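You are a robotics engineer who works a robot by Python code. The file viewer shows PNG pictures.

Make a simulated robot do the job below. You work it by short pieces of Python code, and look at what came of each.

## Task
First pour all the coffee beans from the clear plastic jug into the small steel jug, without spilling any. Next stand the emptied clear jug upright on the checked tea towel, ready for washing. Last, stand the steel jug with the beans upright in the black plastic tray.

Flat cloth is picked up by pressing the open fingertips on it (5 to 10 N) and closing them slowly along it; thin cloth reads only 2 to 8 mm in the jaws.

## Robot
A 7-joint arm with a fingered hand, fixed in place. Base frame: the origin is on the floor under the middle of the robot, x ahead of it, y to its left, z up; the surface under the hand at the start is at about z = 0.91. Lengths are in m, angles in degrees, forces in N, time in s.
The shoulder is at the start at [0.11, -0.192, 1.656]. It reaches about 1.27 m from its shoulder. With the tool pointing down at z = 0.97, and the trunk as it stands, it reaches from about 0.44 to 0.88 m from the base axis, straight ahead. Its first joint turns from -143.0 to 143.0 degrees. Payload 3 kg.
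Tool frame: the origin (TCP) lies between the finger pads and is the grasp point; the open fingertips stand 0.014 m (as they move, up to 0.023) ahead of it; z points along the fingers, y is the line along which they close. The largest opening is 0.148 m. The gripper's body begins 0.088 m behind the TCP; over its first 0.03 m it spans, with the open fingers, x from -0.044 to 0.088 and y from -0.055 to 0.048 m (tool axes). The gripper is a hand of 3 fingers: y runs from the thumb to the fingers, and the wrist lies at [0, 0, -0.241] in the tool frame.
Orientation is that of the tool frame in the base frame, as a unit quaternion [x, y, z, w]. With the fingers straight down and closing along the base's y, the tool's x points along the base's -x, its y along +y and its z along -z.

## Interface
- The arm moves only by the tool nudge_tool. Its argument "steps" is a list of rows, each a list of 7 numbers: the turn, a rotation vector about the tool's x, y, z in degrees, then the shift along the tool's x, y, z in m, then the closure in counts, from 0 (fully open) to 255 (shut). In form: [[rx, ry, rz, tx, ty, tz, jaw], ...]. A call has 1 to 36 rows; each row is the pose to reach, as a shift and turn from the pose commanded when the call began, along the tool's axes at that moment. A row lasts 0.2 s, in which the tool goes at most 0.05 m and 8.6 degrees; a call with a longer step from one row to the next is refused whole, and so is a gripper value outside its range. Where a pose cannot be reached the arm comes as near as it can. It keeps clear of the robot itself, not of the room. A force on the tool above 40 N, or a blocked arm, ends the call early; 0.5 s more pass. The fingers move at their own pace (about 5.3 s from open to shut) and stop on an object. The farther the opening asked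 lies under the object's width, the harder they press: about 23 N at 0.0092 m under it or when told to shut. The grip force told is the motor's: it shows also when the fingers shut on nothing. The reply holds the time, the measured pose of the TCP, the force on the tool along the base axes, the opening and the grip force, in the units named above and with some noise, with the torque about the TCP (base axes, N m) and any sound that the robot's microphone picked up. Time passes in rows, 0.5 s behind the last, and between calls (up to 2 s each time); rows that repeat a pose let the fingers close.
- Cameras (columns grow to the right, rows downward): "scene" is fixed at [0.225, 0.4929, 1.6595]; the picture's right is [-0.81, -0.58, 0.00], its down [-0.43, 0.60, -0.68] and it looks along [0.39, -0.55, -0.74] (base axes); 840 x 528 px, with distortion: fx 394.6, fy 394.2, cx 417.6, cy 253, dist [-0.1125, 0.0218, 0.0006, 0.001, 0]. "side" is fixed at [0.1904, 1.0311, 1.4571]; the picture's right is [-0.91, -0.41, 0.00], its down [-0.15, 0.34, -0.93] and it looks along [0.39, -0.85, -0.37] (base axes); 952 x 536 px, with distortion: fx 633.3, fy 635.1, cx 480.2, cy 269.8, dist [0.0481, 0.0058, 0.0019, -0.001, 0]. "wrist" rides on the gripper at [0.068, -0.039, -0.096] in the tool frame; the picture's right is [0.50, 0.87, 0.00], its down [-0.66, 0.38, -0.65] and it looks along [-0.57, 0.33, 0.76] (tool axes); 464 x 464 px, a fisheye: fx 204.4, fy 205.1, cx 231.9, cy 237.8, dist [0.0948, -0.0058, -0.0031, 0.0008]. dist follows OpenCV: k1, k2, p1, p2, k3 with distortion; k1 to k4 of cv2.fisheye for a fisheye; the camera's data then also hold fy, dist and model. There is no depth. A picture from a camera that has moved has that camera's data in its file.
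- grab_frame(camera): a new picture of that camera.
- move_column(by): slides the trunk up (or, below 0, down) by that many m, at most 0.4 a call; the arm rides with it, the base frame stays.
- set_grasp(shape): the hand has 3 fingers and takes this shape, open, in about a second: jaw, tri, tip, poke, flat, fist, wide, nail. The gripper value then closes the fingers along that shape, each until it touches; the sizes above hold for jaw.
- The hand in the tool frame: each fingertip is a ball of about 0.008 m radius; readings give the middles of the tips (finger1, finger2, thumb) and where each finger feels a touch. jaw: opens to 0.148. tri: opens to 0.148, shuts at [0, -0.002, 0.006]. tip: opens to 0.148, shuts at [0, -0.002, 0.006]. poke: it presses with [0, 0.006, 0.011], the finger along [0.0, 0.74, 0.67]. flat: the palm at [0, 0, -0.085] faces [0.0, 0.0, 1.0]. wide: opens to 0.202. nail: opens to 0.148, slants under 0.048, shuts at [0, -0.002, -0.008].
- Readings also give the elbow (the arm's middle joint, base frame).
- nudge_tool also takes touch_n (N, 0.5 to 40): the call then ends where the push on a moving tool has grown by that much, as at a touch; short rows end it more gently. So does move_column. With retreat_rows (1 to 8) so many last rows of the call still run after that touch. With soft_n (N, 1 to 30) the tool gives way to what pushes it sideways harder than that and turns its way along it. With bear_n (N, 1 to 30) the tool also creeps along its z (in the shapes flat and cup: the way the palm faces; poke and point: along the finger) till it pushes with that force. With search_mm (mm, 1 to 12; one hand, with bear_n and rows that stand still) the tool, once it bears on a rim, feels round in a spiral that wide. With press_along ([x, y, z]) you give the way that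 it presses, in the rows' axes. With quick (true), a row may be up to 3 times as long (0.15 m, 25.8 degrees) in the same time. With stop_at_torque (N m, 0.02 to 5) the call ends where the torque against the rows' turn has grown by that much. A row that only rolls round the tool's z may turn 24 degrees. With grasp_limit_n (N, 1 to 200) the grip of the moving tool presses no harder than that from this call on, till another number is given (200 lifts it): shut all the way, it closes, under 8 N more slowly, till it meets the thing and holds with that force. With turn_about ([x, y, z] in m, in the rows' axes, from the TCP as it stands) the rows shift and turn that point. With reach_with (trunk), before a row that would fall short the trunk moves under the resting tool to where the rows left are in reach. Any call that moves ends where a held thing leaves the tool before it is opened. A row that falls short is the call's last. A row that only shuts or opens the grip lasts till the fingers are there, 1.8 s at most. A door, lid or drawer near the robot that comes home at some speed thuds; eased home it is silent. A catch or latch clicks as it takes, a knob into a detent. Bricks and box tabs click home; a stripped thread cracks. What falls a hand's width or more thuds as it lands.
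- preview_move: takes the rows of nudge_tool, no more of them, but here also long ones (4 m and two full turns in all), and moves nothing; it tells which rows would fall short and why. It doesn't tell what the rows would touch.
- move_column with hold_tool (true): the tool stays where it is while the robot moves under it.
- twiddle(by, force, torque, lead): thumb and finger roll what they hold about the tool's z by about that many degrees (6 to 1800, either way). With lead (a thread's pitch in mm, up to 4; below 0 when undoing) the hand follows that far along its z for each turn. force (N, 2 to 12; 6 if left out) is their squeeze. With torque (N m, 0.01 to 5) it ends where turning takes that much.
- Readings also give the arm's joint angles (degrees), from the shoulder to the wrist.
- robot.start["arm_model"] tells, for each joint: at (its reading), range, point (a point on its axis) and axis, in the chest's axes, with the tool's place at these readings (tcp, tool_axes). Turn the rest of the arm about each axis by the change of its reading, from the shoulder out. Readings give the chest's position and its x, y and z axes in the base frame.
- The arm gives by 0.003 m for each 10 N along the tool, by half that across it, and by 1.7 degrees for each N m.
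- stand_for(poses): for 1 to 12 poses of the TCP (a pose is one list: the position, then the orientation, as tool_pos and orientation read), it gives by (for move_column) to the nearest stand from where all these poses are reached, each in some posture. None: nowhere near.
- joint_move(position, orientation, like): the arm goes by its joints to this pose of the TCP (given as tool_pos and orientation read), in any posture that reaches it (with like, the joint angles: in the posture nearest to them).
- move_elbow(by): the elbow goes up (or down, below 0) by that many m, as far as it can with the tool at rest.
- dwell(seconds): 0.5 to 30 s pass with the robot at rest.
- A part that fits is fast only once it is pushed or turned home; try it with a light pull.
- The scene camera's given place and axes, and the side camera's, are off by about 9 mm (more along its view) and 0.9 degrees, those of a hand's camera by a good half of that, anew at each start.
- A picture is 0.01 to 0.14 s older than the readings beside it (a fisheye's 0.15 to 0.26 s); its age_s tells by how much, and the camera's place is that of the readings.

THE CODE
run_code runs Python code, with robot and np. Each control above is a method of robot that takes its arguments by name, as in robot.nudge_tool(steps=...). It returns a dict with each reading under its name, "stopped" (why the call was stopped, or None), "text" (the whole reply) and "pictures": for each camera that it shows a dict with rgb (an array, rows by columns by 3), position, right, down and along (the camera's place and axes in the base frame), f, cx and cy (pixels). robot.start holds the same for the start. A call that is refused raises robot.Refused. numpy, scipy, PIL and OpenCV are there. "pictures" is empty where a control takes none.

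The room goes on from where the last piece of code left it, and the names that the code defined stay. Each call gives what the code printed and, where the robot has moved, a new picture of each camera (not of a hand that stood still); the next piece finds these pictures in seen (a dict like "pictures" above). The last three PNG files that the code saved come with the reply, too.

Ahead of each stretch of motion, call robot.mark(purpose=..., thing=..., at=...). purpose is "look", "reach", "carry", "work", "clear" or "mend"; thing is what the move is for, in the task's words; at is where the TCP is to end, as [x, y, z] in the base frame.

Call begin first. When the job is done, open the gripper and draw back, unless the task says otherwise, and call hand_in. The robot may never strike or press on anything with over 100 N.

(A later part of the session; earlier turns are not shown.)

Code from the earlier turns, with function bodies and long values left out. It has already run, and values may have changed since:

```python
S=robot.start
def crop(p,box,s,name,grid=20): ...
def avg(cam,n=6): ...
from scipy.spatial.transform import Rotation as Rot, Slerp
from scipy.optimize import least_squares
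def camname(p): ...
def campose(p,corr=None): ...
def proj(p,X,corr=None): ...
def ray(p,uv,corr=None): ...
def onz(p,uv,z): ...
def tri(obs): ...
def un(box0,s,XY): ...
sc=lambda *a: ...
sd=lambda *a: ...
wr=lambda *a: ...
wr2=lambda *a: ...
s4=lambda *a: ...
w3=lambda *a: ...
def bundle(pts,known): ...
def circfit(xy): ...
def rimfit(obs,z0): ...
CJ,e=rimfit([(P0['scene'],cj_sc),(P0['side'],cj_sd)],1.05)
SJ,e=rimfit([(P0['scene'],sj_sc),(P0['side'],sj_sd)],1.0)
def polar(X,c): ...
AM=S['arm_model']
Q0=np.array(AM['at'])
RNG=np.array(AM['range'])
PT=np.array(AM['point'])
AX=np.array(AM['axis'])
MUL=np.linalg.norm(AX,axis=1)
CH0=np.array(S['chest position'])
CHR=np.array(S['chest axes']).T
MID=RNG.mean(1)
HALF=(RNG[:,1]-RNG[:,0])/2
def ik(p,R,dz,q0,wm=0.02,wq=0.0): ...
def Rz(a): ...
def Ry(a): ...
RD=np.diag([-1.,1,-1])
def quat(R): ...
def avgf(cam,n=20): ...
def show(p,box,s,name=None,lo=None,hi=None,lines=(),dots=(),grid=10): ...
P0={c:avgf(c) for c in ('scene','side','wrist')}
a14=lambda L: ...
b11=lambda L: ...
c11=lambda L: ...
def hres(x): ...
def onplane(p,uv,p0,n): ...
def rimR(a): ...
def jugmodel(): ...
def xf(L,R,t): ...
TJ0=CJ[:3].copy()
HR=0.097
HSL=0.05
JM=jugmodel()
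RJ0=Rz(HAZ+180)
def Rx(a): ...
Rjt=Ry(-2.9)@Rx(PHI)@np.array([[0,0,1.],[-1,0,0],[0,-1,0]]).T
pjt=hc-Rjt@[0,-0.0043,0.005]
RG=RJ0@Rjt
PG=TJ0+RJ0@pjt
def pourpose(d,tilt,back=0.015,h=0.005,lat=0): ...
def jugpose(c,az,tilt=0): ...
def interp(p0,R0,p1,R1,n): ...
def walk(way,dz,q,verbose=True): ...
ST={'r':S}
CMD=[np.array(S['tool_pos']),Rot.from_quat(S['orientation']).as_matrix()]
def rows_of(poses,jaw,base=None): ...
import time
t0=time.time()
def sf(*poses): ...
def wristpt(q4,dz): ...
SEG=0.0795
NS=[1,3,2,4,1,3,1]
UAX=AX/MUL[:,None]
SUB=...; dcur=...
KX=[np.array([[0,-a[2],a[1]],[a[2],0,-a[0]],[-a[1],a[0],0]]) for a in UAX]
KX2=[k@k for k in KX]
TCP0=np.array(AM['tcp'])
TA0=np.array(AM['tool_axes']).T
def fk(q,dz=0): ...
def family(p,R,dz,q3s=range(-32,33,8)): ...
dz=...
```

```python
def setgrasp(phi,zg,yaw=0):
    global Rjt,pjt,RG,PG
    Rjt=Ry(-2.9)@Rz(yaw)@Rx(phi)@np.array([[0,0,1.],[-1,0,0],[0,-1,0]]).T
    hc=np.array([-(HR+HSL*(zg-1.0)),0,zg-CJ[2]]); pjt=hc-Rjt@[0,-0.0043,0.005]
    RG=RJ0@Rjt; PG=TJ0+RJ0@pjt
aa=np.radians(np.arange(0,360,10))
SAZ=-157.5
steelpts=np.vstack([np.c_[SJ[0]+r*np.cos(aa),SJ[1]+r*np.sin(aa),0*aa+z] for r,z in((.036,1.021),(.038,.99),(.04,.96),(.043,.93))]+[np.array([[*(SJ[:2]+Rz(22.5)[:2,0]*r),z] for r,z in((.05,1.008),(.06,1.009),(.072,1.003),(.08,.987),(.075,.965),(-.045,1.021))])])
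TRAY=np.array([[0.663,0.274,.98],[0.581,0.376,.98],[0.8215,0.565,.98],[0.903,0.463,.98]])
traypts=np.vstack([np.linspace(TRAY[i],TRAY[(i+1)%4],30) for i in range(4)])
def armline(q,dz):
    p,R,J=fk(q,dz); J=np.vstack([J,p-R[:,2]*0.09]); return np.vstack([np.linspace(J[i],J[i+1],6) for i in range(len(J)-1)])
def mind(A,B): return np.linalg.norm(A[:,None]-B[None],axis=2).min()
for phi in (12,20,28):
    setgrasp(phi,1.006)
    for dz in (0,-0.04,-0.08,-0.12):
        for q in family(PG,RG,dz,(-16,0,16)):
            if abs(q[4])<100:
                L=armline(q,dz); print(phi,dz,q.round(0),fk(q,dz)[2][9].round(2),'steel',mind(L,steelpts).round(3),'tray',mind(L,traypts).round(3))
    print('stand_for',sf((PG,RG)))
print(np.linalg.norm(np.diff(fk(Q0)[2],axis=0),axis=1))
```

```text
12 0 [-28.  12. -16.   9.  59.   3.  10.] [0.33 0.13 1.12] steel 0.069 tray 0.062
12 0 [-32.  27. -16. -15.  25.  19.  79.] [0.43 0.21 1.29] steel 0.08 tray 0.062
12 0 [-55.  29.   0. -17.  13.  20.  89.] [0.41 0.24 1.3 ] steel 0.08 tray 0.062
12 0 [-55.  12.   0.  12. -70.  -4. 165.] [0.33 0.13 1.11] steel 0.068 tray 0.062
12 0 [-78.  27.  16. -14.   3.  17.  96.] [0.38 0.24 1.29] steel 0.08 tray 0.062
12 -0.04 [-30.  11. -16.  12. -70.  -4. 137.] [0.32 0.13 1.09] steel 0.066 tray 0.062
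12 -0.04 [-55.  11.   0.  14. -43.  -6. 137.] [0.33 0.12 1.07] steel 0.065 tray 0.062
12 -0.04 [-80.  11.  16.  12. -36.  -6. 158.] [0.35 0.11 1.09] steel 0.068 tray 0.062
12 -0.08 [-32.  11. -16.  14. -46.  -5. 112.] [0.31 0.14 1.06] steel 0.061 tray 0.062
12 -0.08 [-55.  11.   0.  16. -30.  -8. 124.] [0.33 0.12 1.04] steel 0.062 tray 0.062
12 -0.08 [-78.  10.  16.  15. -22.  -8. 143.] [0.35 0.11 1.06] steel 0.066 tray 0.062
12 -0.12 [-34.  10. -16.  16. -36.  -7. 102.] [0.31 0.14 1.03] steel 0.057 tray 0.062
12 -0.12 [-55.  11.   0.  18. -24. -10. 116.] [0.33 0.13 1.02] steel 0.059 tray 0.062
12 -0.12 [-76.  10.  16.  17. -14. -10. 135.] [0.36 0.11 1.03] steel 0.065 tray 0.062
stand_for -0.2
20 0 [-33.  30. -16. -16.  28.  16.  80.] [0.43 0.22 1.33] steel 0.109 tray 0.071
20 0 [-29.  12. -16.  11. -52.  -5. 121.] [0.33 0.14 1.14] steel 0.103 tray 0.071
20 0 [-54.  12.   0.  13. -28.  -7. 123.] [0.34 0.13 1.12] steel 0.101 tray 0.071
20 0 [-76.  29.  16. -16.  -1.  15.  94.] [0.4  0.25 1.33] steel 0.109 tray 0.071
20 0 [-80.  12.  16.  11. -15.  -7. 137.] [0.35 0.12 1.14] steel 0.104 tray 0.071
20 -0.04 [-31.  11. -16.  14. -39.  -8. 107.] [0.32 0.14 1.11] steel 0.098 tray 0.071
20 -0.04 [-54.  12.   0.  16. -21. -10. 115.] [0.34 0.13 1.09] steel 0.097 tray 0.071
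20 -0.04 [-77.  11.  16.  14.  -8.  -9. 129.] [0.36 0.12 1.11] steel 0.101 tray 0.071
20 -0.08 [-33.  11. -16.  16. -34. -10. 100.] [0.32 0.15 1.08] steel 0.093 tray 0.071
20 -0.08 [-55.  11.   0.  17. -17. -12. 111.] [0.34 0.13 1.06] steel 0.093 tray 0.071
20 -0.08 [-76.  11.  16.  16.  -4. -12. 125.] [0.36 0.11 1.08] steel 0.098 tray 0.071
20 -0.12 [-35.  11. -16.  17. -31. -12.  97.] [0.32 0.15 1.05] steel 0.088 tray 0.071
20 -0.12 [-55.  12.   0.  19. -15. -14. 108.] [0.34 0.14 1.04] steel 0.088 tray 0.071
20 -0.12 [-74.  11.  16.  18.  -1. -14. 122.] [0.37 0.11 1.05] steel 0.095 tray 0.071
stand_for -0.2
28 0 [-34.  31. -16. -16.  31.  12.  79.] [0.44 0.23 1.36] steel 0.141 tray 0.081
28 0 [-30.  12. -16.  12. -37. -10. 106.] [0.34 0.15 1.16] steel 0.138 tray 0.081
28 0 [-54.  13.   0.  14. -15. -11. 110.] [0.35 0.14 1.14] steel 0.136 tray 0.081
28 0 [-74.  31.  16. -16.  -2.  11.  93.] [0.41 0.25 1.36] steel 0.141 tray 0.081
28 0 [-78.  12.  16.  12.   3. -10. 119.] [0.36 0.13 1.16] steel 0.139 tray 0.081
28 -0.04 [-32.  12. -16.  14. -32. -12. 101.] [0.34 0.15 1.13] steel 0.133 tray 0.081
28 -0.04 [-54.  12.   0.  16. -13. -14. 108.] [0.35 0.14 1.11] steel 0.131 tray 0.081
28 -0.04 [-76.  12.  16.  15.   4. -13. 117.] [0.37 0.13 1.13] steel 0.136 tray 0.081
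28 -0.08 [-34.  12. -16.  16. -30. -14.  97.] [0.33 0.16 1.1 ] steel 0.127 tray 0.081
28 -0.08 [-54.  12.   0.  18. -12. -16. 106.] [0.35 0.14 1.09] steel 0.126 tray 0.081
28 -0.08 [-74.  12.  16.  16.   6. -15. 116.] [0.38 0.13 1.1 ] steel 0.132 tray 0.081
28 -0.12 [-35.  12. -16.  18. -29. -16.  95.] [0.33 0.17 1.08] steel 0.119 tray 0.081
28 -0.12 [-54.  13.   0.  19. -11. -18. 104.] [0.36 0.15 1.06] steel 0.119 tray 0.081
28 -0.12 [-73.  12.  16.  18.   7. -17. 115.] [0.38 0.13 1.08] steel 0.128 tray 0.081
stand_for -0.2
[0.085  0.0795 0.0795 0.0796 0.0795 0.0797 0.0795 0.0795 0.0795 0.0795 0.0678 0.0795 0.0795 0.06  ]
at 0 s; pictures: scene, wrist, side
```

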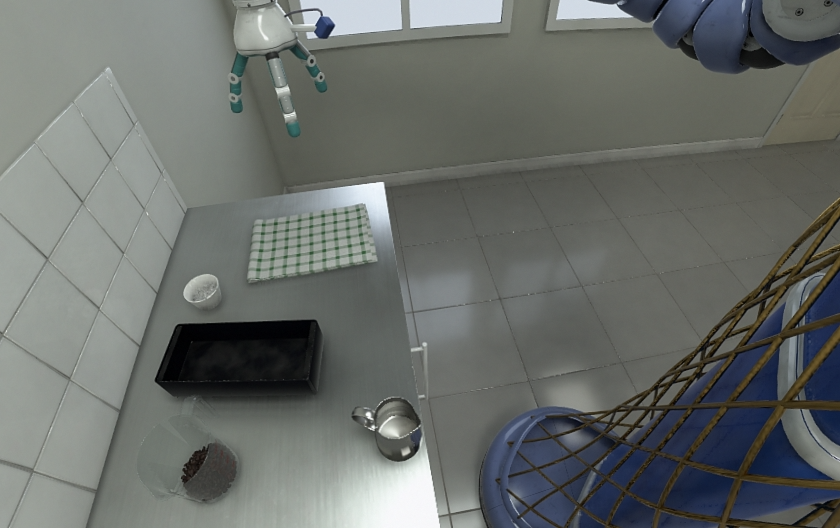

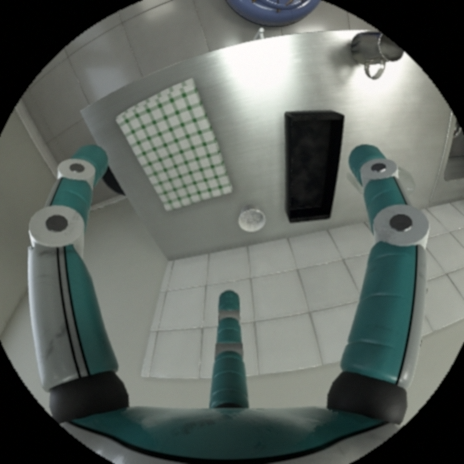

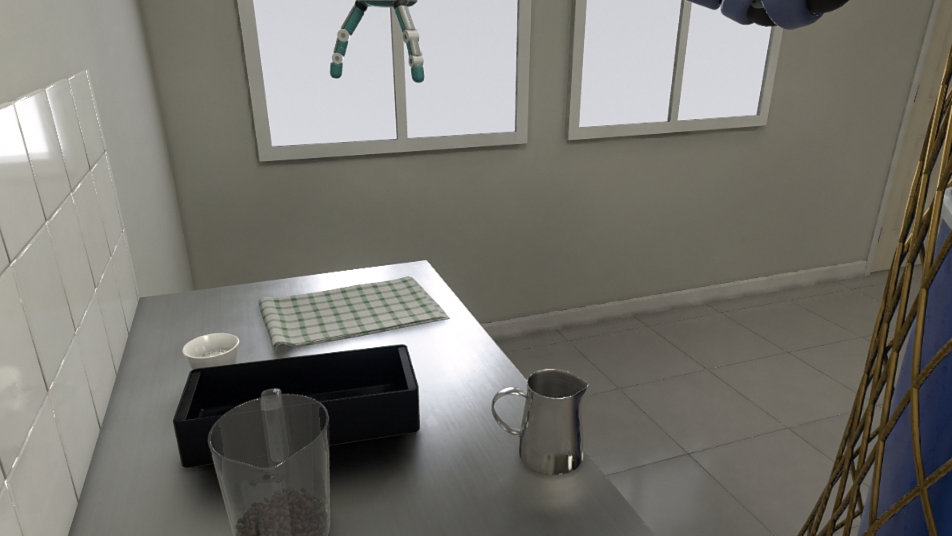

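```python
setgrasp(16,1.006); dz=-0.06
PRE=PG-RG[:,2]*0.16+[0,0,0.12]
qpre=[q for q in family(PRE,RG,dz,(0,)) if abs(q[4])<100 and q[3]>0][0]; print(PRE,qpre)
for t in np.linspace(0,1,9):
    p,R,J=fk(Q0+(qpre-Q0)*t,dz); print(p.round(3),'wall',((1.544-p[0]-p[1])/1.414).round(3),R[:,2].round(2),J[:,2].min().round(2))
q=walk([('grasp',(PG,RG)),('lift',(PG+[0,0,.1],RG)),('p40',pourpose(202,40,.06,.06)),('p90',pourpose(202,90)),('p125',pourpose(202,125)),('p60',pourpose(202,60,.08,.1)),('mid',jugpose([.7,.28,1.2],165,10)),('towel',jugpose([.89,.08,1.06],125)),('steel',(np.array([*SJ[:2],1.0]),Rz(52)@RD)),('tray',(np.array([.70,.387,1.1]),Rz(52)@RD)),('tray',(np.array([.70,.387,1.0]),Rz(52)@RD))],dz,qpre.copy())
print(robot.preview_move(steps=rows_of([(PG+[0,0,0.06],RG)],0))['text'])
path=[fk(Q0+(qpre-Q0)*t,0)[:2] for t in np.linspace(0,1,9)[1:]]
up=np.array([0,0,.06])
rest=[(PG,RG),(PG+[0,0,.1],RG),pourpose(202,40,.06,.06),pourpose(202,90),pourpose(202,110),pourpose(202,125),pourpose(202,60,.08,.1),jugpose([.7,.28,1.2],165,10),jugpose([.89,.08,1.06],125)]
print(robot.preview_move(steps=rows_of(path+[(p+up,R) for p,R in rest],0))['text'])
```

```text
[0.5792 0.4186 1.1712] [-58.7043   5.3418   0.      30.8941 -15.759  -22.3079 103.5758]
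[0.736 0.157 1.324] wall 0.46 [ 0.  0. -1.] 1.43
[0.757 0.273 1.36 ] wall 0.364 [ 0.1   0.3  -0.95] 1.41
[0.775 0.356 1.375] wall 0.292 [ 0.16  0.52 -0.84] 1.4
[0.788 0.41  1.357] wall 0.245 [ 0.24  0.65 -0.72] 1.34
[0.789 0.441 1.31 ] wall 0.222 [ 0.34  0.7  -0.63] 1.28
[0.77  0.451 1.248] wall 0.229 [ 0.45  0.69 -0.57] 1.21
[0.729 0.444 1.195] wall 0.262 [ 0.56  0.65 -0.51] 1.15
[0.667 0.431 1.167] wall 0.316 [ 0.65  0.63 -0.42] 1.1
[0.579 0.419 1.171] wall 0.386 [ 0.7   0.66 -0.28] 1.05
   grasp [-36.  11. -13.  15. -37.  -7. 109.] 0.0 elbow [ 0.15 -0.17  1.36] wrist [ 0.2  -0.1   1.23]
   lift [-38.  11. -14.  19. -29. -12.  96.] 0.0 elbow [ 0.15 -0.16  1.36] wrist [ 0.2  -0.09  1.23]
   p40 [-39.  12.  10.  20.  87. -25.  -8.] 0.0 elbow [ 0.15 -0.16  1.36] wrist [ 0.23 -0.11  1.23]
   p90 [-38.   3.  14.  30.  90. -18. -40.] 0.0 elbow [ 0.12 -0.18  1.35] wrist [ 0.15 -0.18  1.2 ]
   p125 [-37.  -1.  10.  32.  95. -16. -85.] 0.0 elbow [ 0.11 -0.2   1.35] wrist [ 0.1  -0.21  1.2 ]
   p60 [-40.  12.  13.  23.  90. -23. -15.] 0.0 elbow [ 0.15 -0.16  1.36] wrist [ 0.23 -0.12  1.23]
   mid [-26.  12.  14.  21.  79. -22.  36.] 0.0 elbow [ 0.15 -0.17  1.36] wrist [ 0.24 -0.15  1.23]
   towel [-10.   9.   8.  19.  62. -14.  44.] 0.0 elbow [ 0.15 -0.19  1.36] wrist [ 0.22 -0.18  1.22]
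   steel [-52.   9. -36.  37. -88. -39. 172.] 2.794 elbow [ 0.13 -0.16  1.36] wrist [ 0.13 -0.09  1.23]
   tray [-26.  11. -36.  31. -72. -38. 172.] 3.287 elbow [ 0.15 -0.17  1.36] wrist [ 0.2  -0.1   1.24]
   tray [-14.   6. -36.  28. -53. -33. 172.] 3.332 elbow [ 0.13 -0.19  1.36] wrist [ 0.16 -0.13  1.22]
every row is in reach
fingertips at the last pose, as now bent (base frame): [[0.739, 0.511, 1.131], [0.705, 0.489, 0.995], [0.638, 0.59, 1.069]]
every row is in reach
fingertips at the last pose, as now bent (base frame): [[0.99, -0.027, 1.136], [0.954, -0.044, 1.0], [0.901, 0.065, 1.074]]
at 0 s; pictures: scene, wrist, side
```

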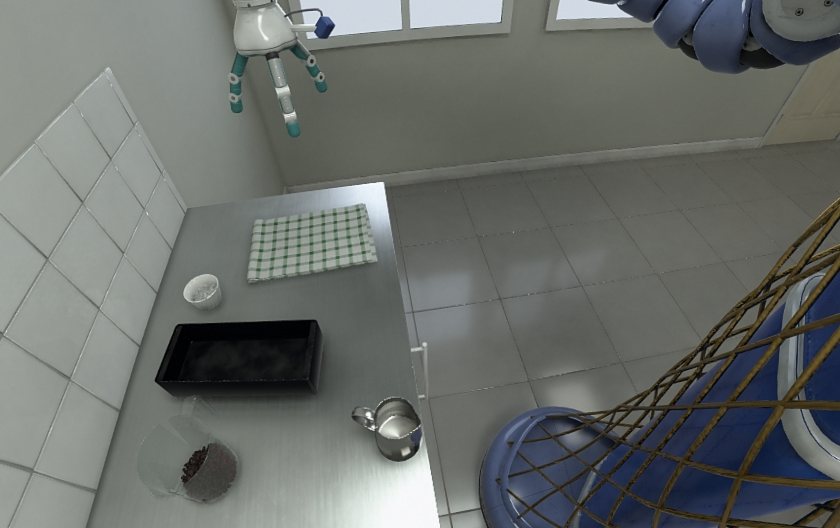

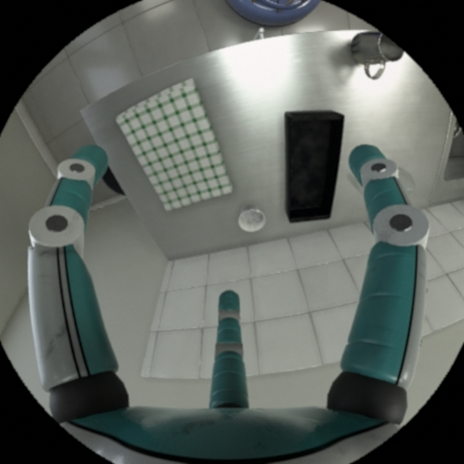

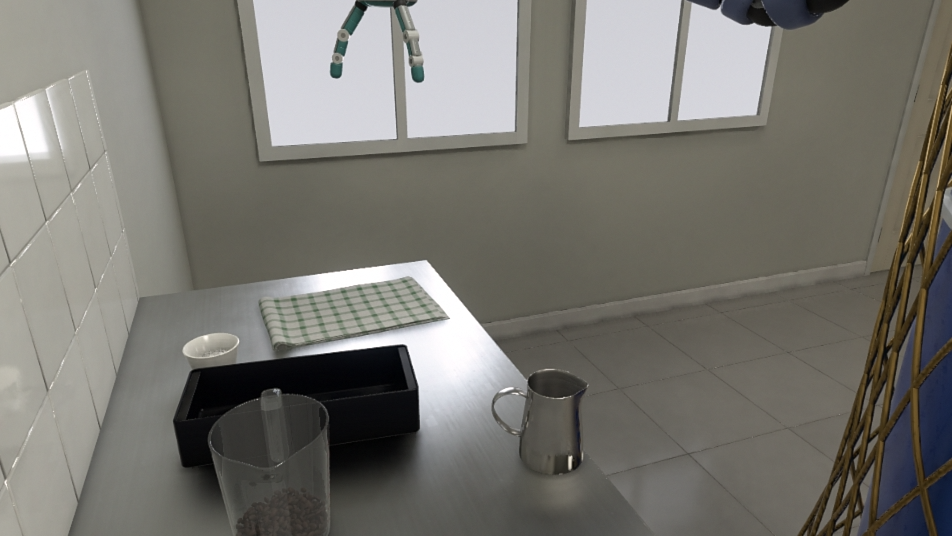

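```python
from scipy.interpolate import CubicSpline, PchipInterpolator
def ease(n,a=0.3):
    t=(np.arange(n)+.5)/n; v=np.minimum(1,np.minimum(t,1-t)/a); v=np.sin(v*np.pi/2); return np.cumsum(v)/v.sum()
def bez(Ps,t):
    Ps=[np.array(p,float) for p in Ps]
    while len(Ps)>1: Ps=[a+(b-a)*t for a,b in zip(Ps[:-1],Ps[1:])]
    return Ps[0]
def curve(Ps,R1,n,a=0.3,start=None,rend=1.0):
    p0,R0=start or CMD; s=Slerp([0,1],Rot.from_matrix([R0,R1]))
    return [(bez([p0]+list(Ps),t),s(min(1,t/rend)).as_matrix()) for t in ease(n,a)]
def steps_ok(poses):
    pp=[tuple(CMD)]+list(poses)
    return (round(max(np.linalg.norm(b[0]-a[0]) for a,b in zip(pp,pp[1:])),4),round(max(np.degrees(Rot.from_matrix(a[1].T@b[1]).magnitude()) for a,b in zip(pp,pp[1:])),2))
def pose(r=None):
    r=r or ST['r']; return np.array(r['tool_pos']),Rot.from_quat(r['orientation']).as_matrix()
def go(poses,jaw,quiet=False,**kw):
    r=robot.nudge_tool(steps=rows_of(poses,jaw),**kw); ST['r']=r
    if r['stopped']: CMD[0],CMD[1]=pose(r)
    else: CMD[0],CMD[1]=np.array(poses[-1][0]),np.array(poses[-1][1])
    p,R=pose(r)
    if not quiet: print(r['text'])
    print('stopped',r['stopped'],'err mm',((p-poses[-1][0])*1000).round(1),'deg',np.degrees(Rot.from_matrix(R@poses[-1][1].T).as_rotvec()).round(2))
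    return r
PRE=PG-RG[:,2]*0.10+[0,0,0.03]
robot.mark(purpose='reach',thing='clear plastic jug',at=PG.round(4).tolist())
r=robot.move_column(by=-0.06); ST['r']=r; print(r['text'])
CMD[0]=CMD[0]+[0,0,-0.06]; print(pose()[0]-CMD[0])
path=curve([PRE+[0.02,-0.07,0.13],PRE],RG,26)
print(steps_ok(path))
pv=robot.preview_move(steps=rows_of(path+rest,0)); print(pv['text'])
if pv['text'].startswith('every row'):
    r=go(path,np.minimum(185,np.arange(1,27)*9))
```

```text
time_s: 1.2
tool_pos: [0.7387, 0.1559, 1.3228]
orientation: [0.0, 1.0, 0.003, 0.0]
ft_force: [0.1, 0.2, -0.3]
torque: [-0.04, 0.01, 0.04]
gripper_width: 0.148
grasp_force: 0.1
shape: jaw
fingertips: [[0.0717, 0.0404, 0.0059], [-0.0706, 0.0418, 0.0062], [-0.0003, -0.0821, 0.0058]]
joint angles: [25.6, 37.5, -33.5, 5.4, 23.8, -39.5, -38.4]
elbow: [0.5719, -0.0448, 1.5707]
trunk travel left (down, up): [-0.714, 0.176]
chest position: [0.0025, -0.0018, 1.5092]
chest axes: [[1.0, 0.0, -0.0022], [0.0, 1.0, 0.0008], [0.0022, -0.0008, 1.0]]
[0.0003 0.0008 0.0007]
(np.float64(0.0242), np.float64(7.26))
would fall short: row 7, 8, 9, 10, 11, 12, 13, 14, 15, 16, 17, 18, 19, 20, 21, 22 (row 7: joint 3, 6 at its end (1 is at the shoulder); short by 0.008 m and 2.0 degrees; another posture of the arm reaches the last pose; with reach_with the robot looks for a place from which the rows are in reach)
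fingertips at the last pose, as now bent (base frame): [[0.99, -0.027, 1.076], [0.954, -0.044, 0.94], [0.901, 0.065, 1.014]]
at 1 s; pictures: scene, wrist, side
```

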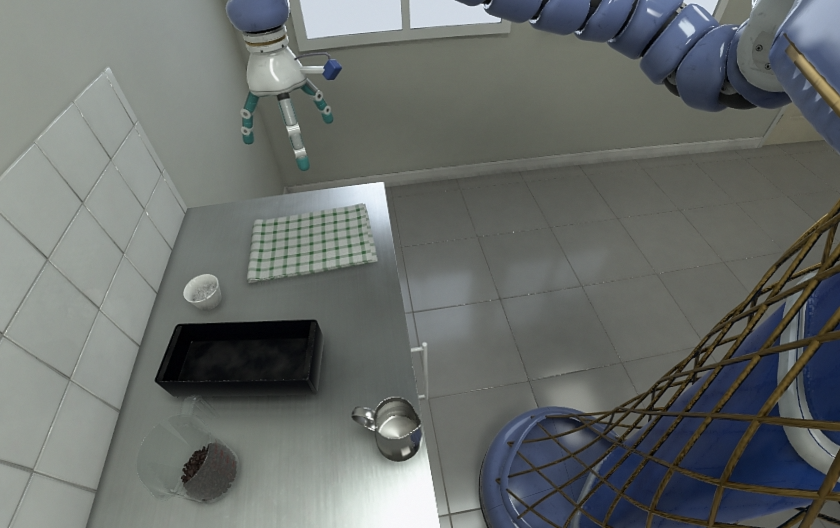

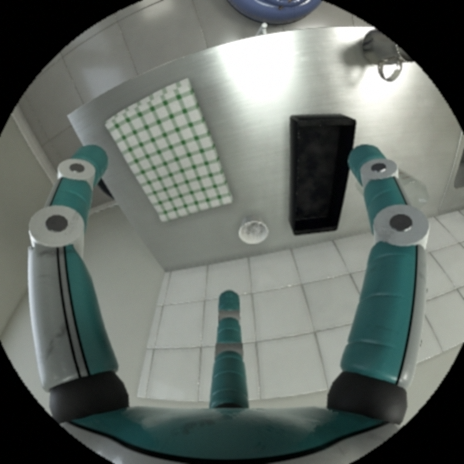

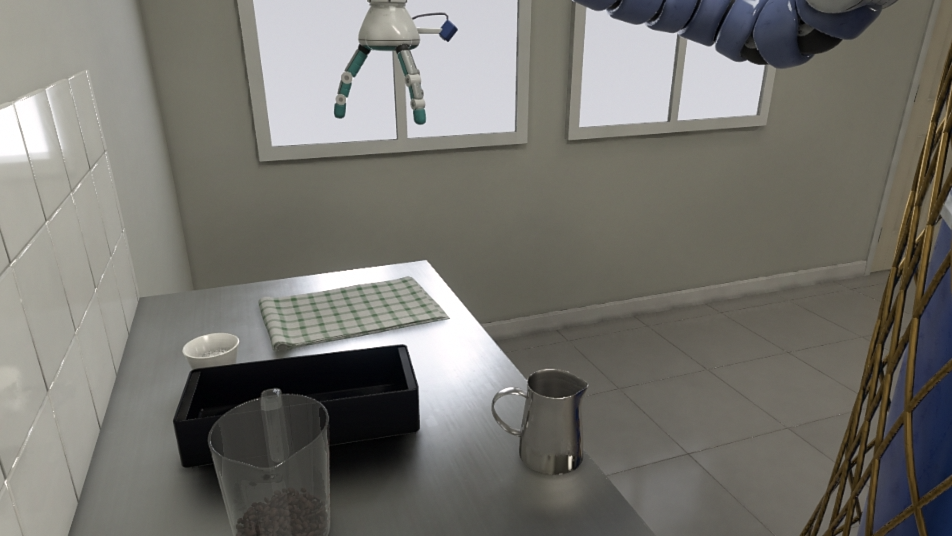

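```python
def qnow(): return np.array(ST['r']['joint angles'])
def dznow(): return ST['r']['trunk travel left (down, up)'][0]*-1-0.774
PRE=PG-RG[:,2]*0.11+[0,0,0.05]
qpre=[q for q in family(PRE,RG,dz,(0,)) if abs(q[4])<100 and q[3]>0][0]; print(PRE,qpre)
def jpath(q0,q1,p1,R1,n,dz,a=0.3,bump=np.zeros(3)):
    pa,Ra,_=fk(q0,dz); pb,Rb,_=fk(q1,dz); ea=Rot.from_matrix(CMD[1]@Ra.T).as_rotvec(); eb=Rot.from_matrix(R1@Rb.T).as_rotvec(); out=[]
    for t in ease(n,a):
        p,R,_=fk(q0+(q1-q0)*t,dz); out.append((p+(CMD[0]-pa)*(1-t)+(p1-pb)*t+np.array(bump)*4*t*(1-t),Rot.from_rotvec(ea*(1-t)+eb*t).as_matrix()@R))
    return out
path=jpath(qnow(),qpre,PRE,RG,28,dz,bump=[-0.02,-0.03,0])
print(steps_ok(path))
for p,R in path[::3]: print(p.round(3),R[:,2].round(2),np.linalg.norm(p[:2]-CJ[:2]).round(3))
pv=robot.preview_move(steps=rows_of(path+rest[:8],0)); print(pv['text'])
if pv['text'].startswith('every row') and steps_ok(path)[1]<8.5 and min(p[2] for p,R in path)>1.07:
    r=go(path,np.minimum(185,np.arange(1,29)*9))
```

```text
[0.614  0.4518 1.0874] [-57.1075   6.1129   0.      25.928  -17.0616 -16.5786 108.0158]
(np.float64(0.0296), np.float64(9.1))
[0.739 0.159 1.323] [ 0.01  0.02 -1.  ] 0.458
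[0.749 0.211 1.337] [ 0.06  0.17 -0.98] 0.41
[0.765 0.295 1.353] [ 0.13  0.41 -0.9 ] 0.338
[0.783 0.367 1.342] [ 0.21  0.59 -0.78] 0.284
[0.791 0.414 1.293] [ 0.31  0.68 -0.67] 0.251
[0.781 0.439 1.218] [ 0.43  0.68 -0.59] 0.226
[0.749 0.446 1.145] [ 0.56  0.64 -0.53] 0.2
[0.695 0.446 1.099] [ 0.66  0.62 -0.43] 0.172
[0.639 0.449 1.087] [ 0.69  0.64 -0.32] 0.154
[0.614 0.452 1.087] [ 0.7   0.66 -0.28] 0.151
every row is in reach
fingertips at the last pose, as now bent (base frame): [[0.841, 0.265, 1.241], [0.847, 0.222, 1.105], [0.726, 0.275, 1.158]]
at 1 s; pictures: scene, wrist, side
```

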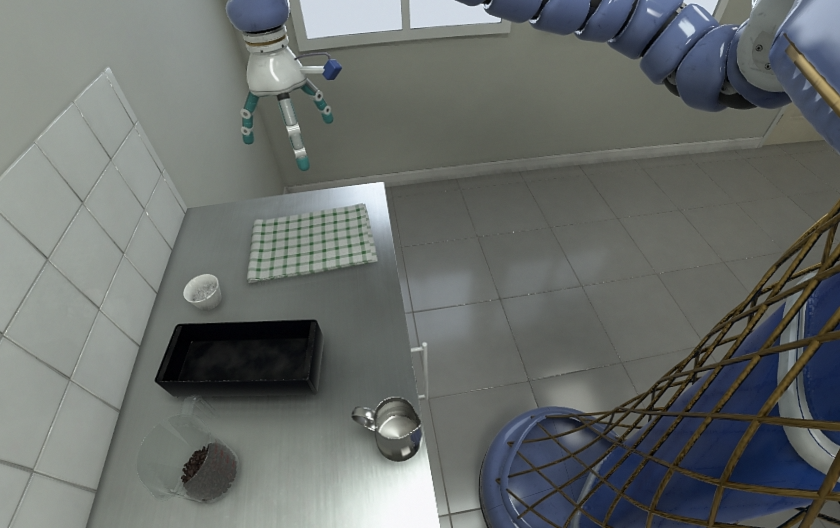

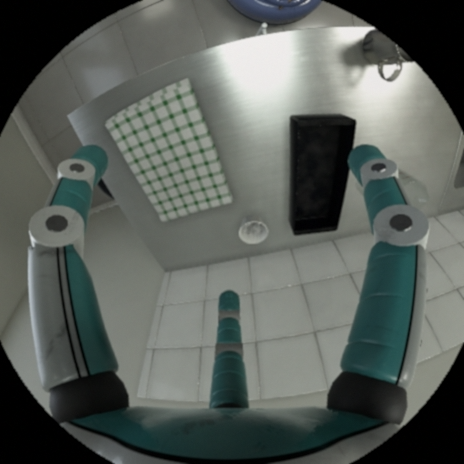

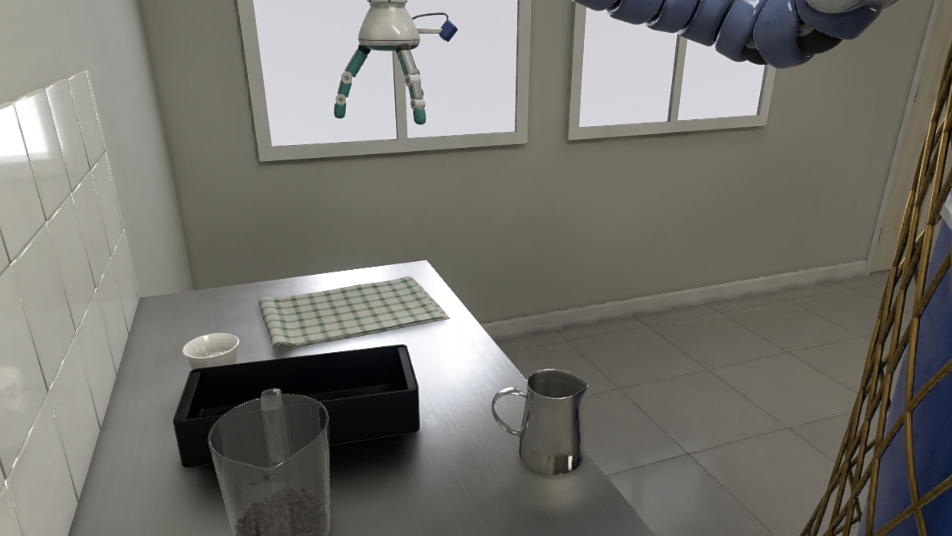

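```python
P1={c:avgf(c,6) for c in ('scene','side','wrist')}; S1=ST['r']
path=jpath(qnow(),qpre,PRE,RG,31,dz,bump=[-0.02,-0.03,0])
print(steps_ok(path))
robot.mark(purpose='reach',thing='clear plastic jug',at=PRE.round(4).tolist())
r=go(path,np.minimum(185,np.arange(1,32)*8))
q=qnow(); print(fk(q,dznow())[0],dznow(),mind(armline(q,dznow()),steelpts))
```

```text
(np.float64(0.0268), np.float64(8.21))
time_s: 8.4
tool_pos: [0.6138, 0.4526, 1.0871]
orientation: [0.75, 0.278, 0.551, -0.236]
ft_force: [0.2, 0.0, 0.0]
torque: [-0.03, 0.04, 0.02]
gripper_width: 0.0423
grasp_force: 0.1
shape: jaw
fingertips: [[0.0245, 0.0141, 0.0062], [-0.0236, 0.0132, 0.0058], [0.0003, -0.0278, 0.0056]]
joint angles: [-30.7, 4.2, -29.1, 23.2, -31.6, -11.4, 65.4]
elbow: [0.1914, 0.1368, 1.1216]
joints allow a turn about the tool's z of: [120.0, -330.0]
trunk travel left (down, up): [-0.714, 0.176]
chest position: [0.0006, 0.0003, 1.5111]
chest axes: [[1.0, 0.0, -0.0007], [0.0, 1.0, 0.0], [0.0007, 0.0, 1.0]]
stopped None err mm [-0.2  0.8 -0.3] deg [-0.34  0.12 -0.06]
[0.6123 0.454  1.0874] -0.06000000000000005 0.1307487463098191
at 8 s; pictures: scene, wrist, side
```

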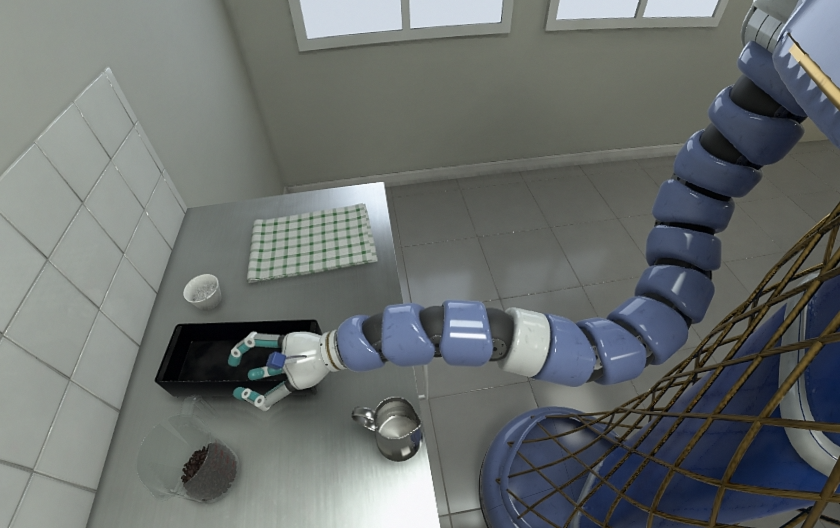

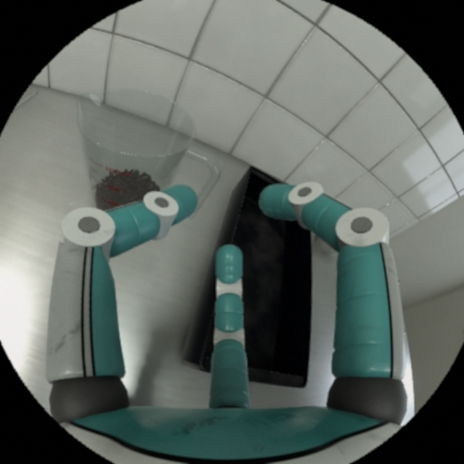

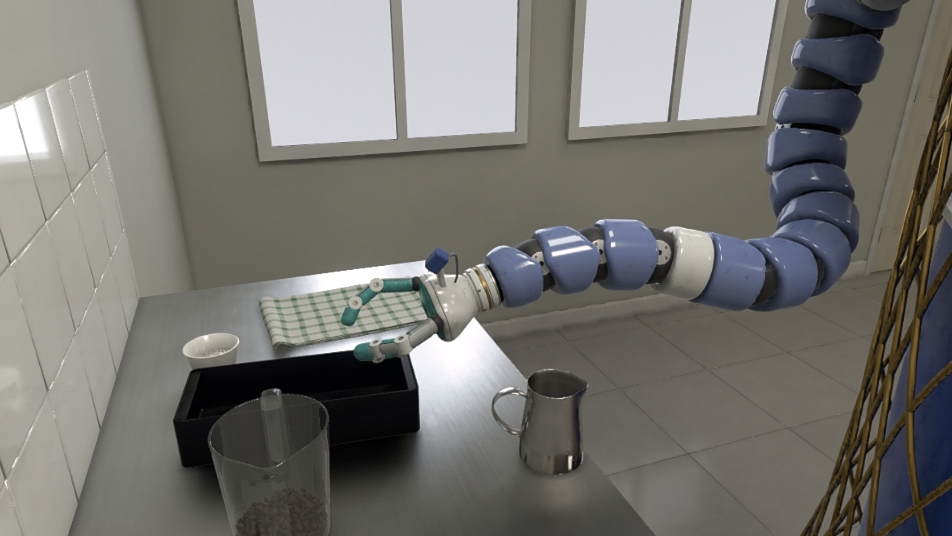

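```python
P2={c:avgf(c,12) for c in ('scene','side','wrist')}; S2=ST['r']
show(P2['wrist'],(55,80,255,260),6,'a.png',40,190,lines=xf(JM,RJ0,TJ0))
p,R=pose(); tp=np.array(S2['fingertips'])@R.T+p
show(P2['scene'],(220,320,340,420),10,'b.png',dots=[tp])
show(P2['wrist'],(150,125,250,235),10,'c.png',70,160)
```

```text
at 8 s; pictures: a.png, b.png, c.png
```

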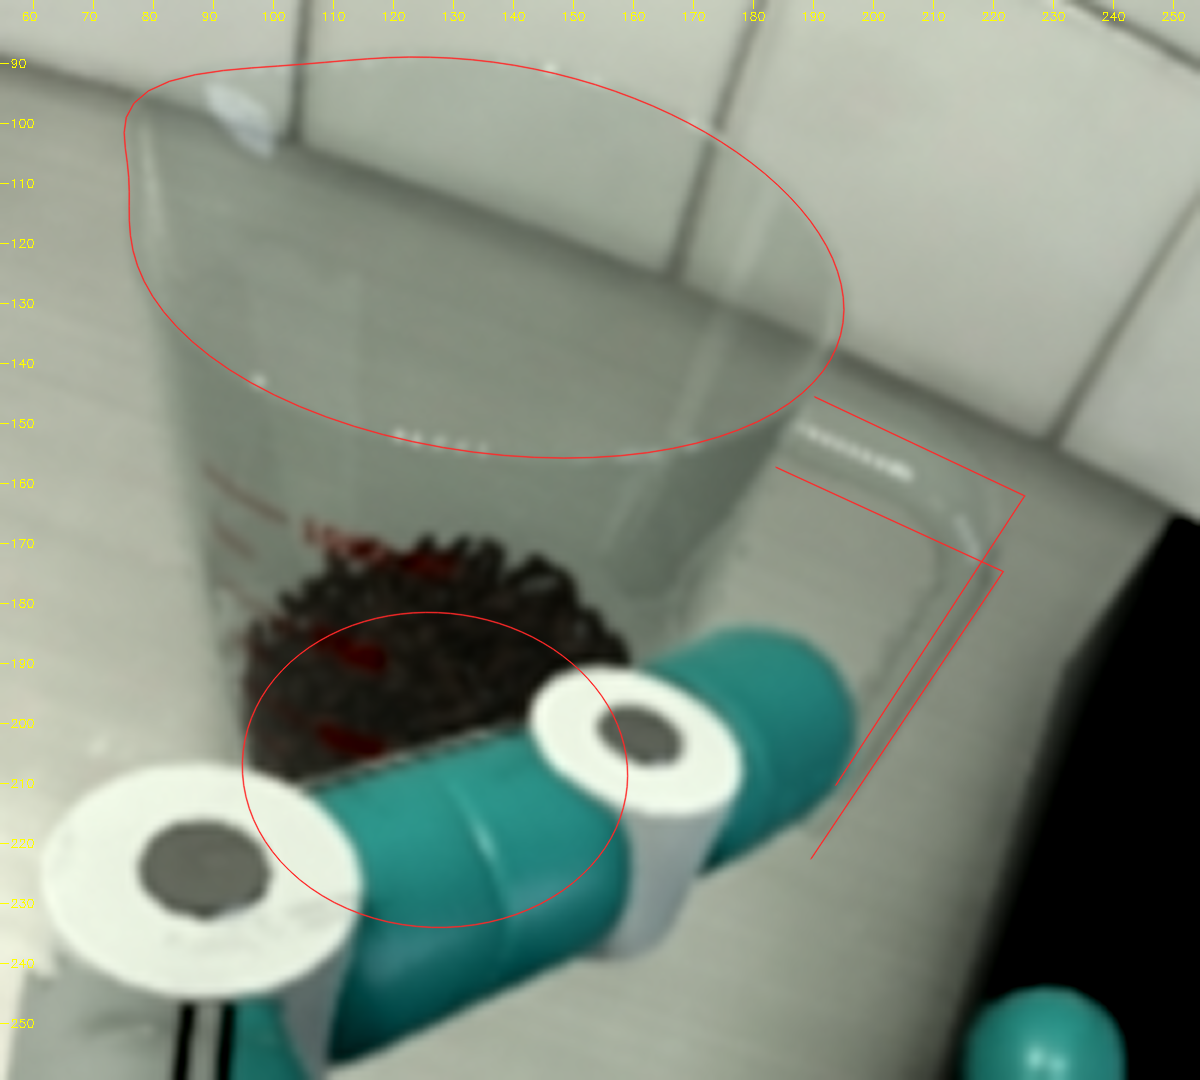

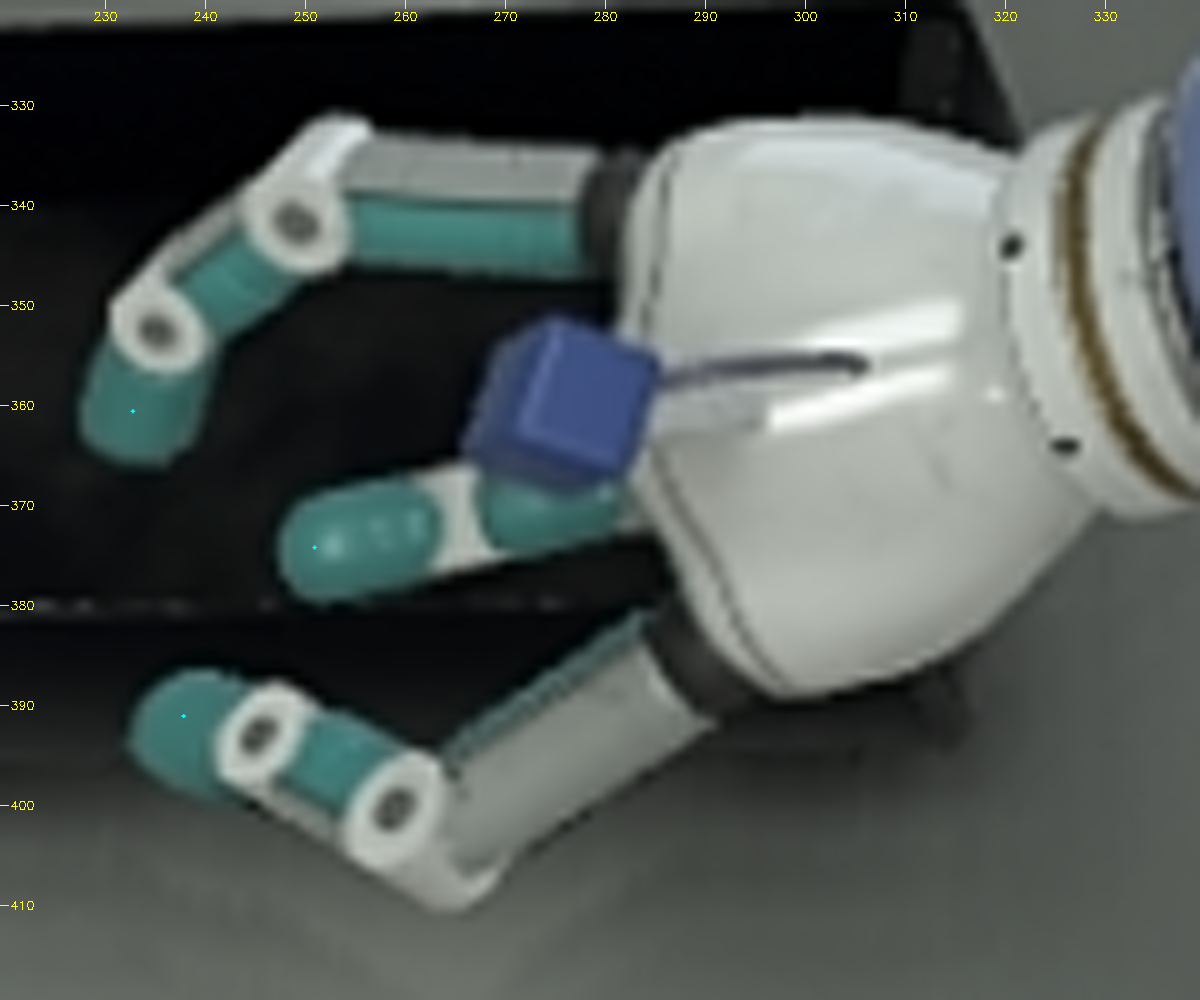

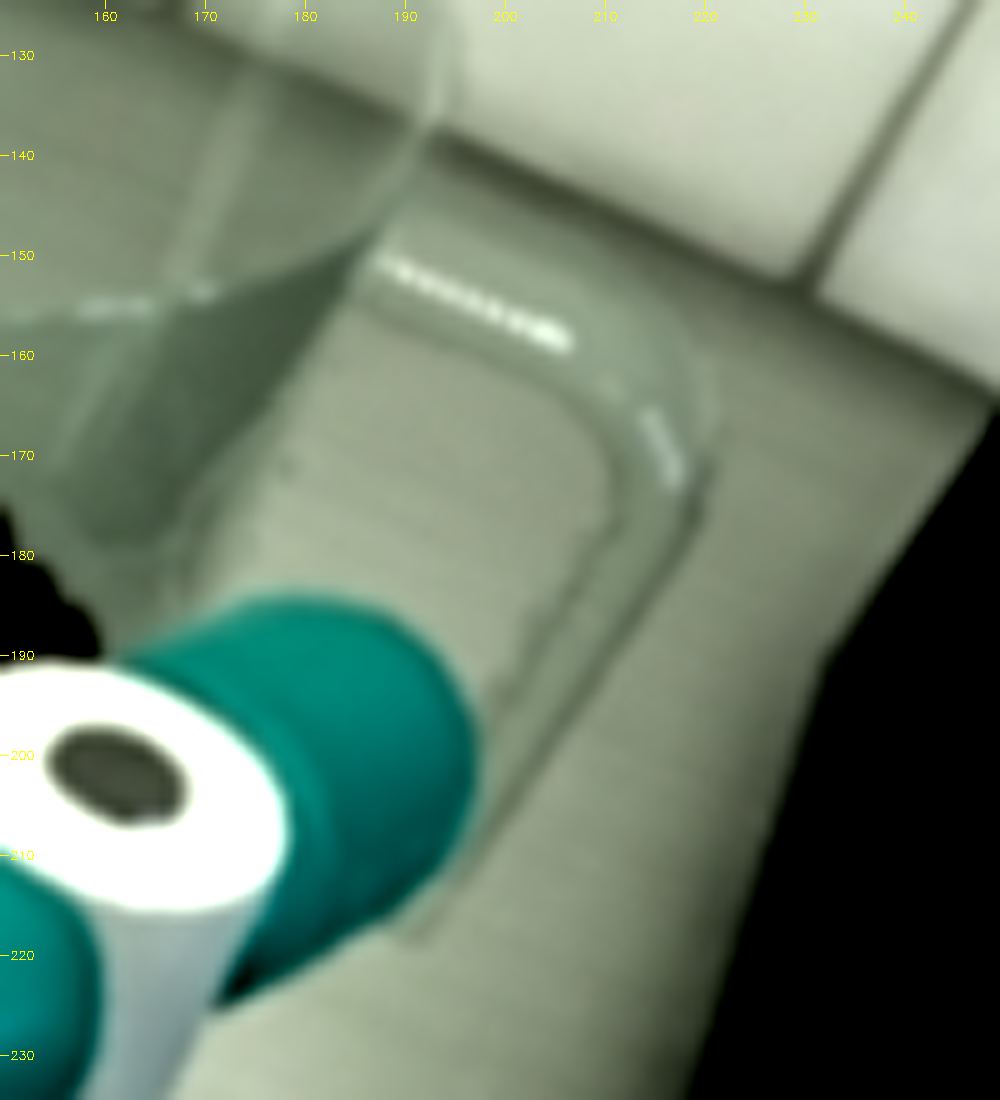

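```python
p,R=pose()
for nm,a,b in [('mid',(395,807),(205,868)),('distal',(258,735),(640,736))]:
    X,e=tri([(P2['scene'],un((220,320),10,a)),(P2['wrist'],un((55,80),6,b))]); print(nm,R.T@(X-p),e)
p0,R0=pose(S)
for nm,a,b in [('mid',(509,306),(58,327)),('distal',(555,386),(129,133))]:
    X,e=tri([(P0['scene'],un((210,0),5,a)),(P0['wrist'],w3(*b))]); print('open',nm,R0.T@(X-p0),e)
n3=RJ0[:,1]
def injug(X): return (np.atleast_2d(X)-TJ0)@RJ0
for off in (0,0.007):
    print('outer',injug(onplane(P2['wrist'],un((150,125),10,[(705,520),(640,625),(560,740),(480,860),(430,935)]),TJ0+n3*off,n3)))
    print('inner',injug(onplane(P2['wrist'],un((150,125),10,[(605,520),(545,605),(490,700)]),TJ0-n3*off,n3)))
print('under',injug(onplane(P2['wrist'],un((150,125),10,[(380,320),(520,385)]),TJ0+n3*0.008,n3)))
print('wall',injug(onplane(P2['wrist'],un((150,125),10,[(335,330),(290,440),(220,570)]),TJ0,n3)))
print(injug(campose(P2['wrist'])[0]))
```

```text
mid [ 0.009  -0.0574 -0.0441] [array([-0.3, -0.1]), array([-0.7,  1.4])]
distal [ 0.0088 -0.0396 -0.0168] [array([-0.1, -0.1]), array([-0.4,  0.4])]
open mid [ 0.0084 -0.0653 -0.0473] [array([-0.4, -0.1]), array([-0.7, -2.1])]
open distal [ 0.0075 -0.0785 -0.0155] [array([-0.4,  0.1]), array([-0.9, -1.4])]
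outer [[-0.1004  0.     -0.0283]
 [-0.1001  0.     -0.0467]
 [-0.0987  0.     -0.0698]
 [-0.0973 -0.     -0.0973]
 [-0.0962 -0.     -0.1169]]
inner [[-0.0906 -0.     -0.0344]
 [-0.0892 -0.     -0.0499]
 [-0.0886 -0.     -0.0682]]
outer [[-0.0992  0.007  -0.0227]
 [-0.099   0.007  -0.0403]
 [-0.0976  0.007  -0.0625]
 [-0.0963  0.007  -0.089 ]
 [-0.0952  0.007  -0.1078]]
inner [[-0.0914 -0.007  -0.0403]
 [-0.0899 -0.007  -0.0564]
 [-0.0893 -0.007  -0.0755]]
under [[-0.0599  0.008  -0.0159]
 [-0.0755  0.008  -0.0161]]
wall [[-0.0554  0.     -0.0257]
 [-0.0549 -0.     -0.0426]
 [-0.0522 -0.     -0.066 ]]
[[-0.0707  0.1787  0.116 ]]
at 8 s; pictures: none, as the robot has not moved
```

```python
HR=0.0943; HSL=0.05; JM=jugmodel()
setgrasp(16,1.005,yaw=5); print(np.degrees(np.arctan2(RG[1,2],RG[0,2])))
PIN=PG+RG[:,1]*0.0015; RIN=RG.copy()
path=curve([PIN-RIN[:,2]*0.075+[0,0,.008],PIN-RIN[:,2]*0.05,PIN],RIN,16,a=0.45,rend=0.6)
print(steps_ok(path),robot.preview_move(steps=rows_of(path,200))['text'])
q=qnow()
for p_,R_ in path[::3]:
    q,e=ik(p_,R_,dz,q,wm=0,wq=0.01); print(injug(p_+R_@[0,-0.024,0.006]).round(4),q.round(0),mind(armline(q,dz),steelpts).round(3))
robot.mark(purpose='reach',thing='clear plastic jug',at=PIN.round(4).tolist())
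r=go(path,200)
P3={c:avgf(c,8) for c in ('scene','side','wrist')}; S3=ST['r']
p,R=pose(); tp=np.array(S3['fingertips'])@R.T+p; print(injug(tp))
show(P3['wrist'],(40,30,340,300),4,'a.png',20,200,lines=xf(JM,RJ0,TJ0),grid=20)
show(P3['scene'],(130,360,270,510),7,'b.png',20,170,lines=xf(JM,RJ0,TJ0))
show(P3['side'],(200,370,380,500),6,'c.png',0,150,lines=xf(JM,RJ0,TJ0),dots=[tp])
```

```text
48.62058712030869
(np.float64(0.0122), np.float64(0.77)) every row is in reach
fingertips at the last pose, as now bent (base frame): [[0.709, 0.526, 1.027], [0.699, 0.518, 0.98], [0.673, 0.55, 1.005]]
[[-0.0793  0.1038  0.0292]] [-30.   4. -29.  23. -30. -11.  65.] 0.129
[[-0.0808  0.0902  0.0091]] [-28.   5. -27.  22. -26. -10.  65.] 0.117
[[-0.0815  0.067  -0.0175]] [-25.   6. -24.  20. -20.  -9.  65.] 0.103
[[-0.0801  0.0399 -0.0362]] [-23.   7. -22.  17. -16.  -8.  68.] 0.096
[[-0.0776  0.0127 -0.047 ]] [-24.   9. -20.  14. -20.  -6.  78.] 0.093
[[-0.0763  0.0006 -0.0506]] [-24.  10. -19.  13. -23.  -6.  83.] 0.092
time_s: 12.6
tool_pos: [0.6889, 0.5253, 1.0056]
orientation: [0.735, 0.31, 0.543, -0.262]
ft_force: [-0.8, -0.4, -0.1]
torque: [-0.02, 0.05, -0.03]
gripper_width: 0.0313
grasp_force: 0.1
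shape: jaw
fingertips: [[0.0194, 0.0118, 0.0063], [-0.0197, 0.0127, 0.0059], [-0.0004, -0.0235, 0.0064]]
joint angles: [-19.3, 10.1, -22.1, 12.6, -26.8, -5.2, 82.2]
elbow: [0.3278, 0.1322, 1.0937]
joints allow a turn about the tool's z of: [90.0, -300.0]
trunk travel left (down, up): [-0.714, 0.176]
chest position: [0.002, 0.0019, 1.5111]
chest axes: [[1.0, 0.0, -0.0012], [0.0, 1.0, -0.0001], [0.0012, 0.0001, 1.0]]
stopped None err mm [-1.4 -0.4 -0.5] deg [-0.15 -0.01  0.04]
[[-0.1117 -0.0068 -0.0343]
 [-0.1118  0.0043 -0.0718]
 [-0.0761  0.0017 -0.0516]]
at 13 s; pictures: scene, wrist, side, a.png, b.png, c.png
```

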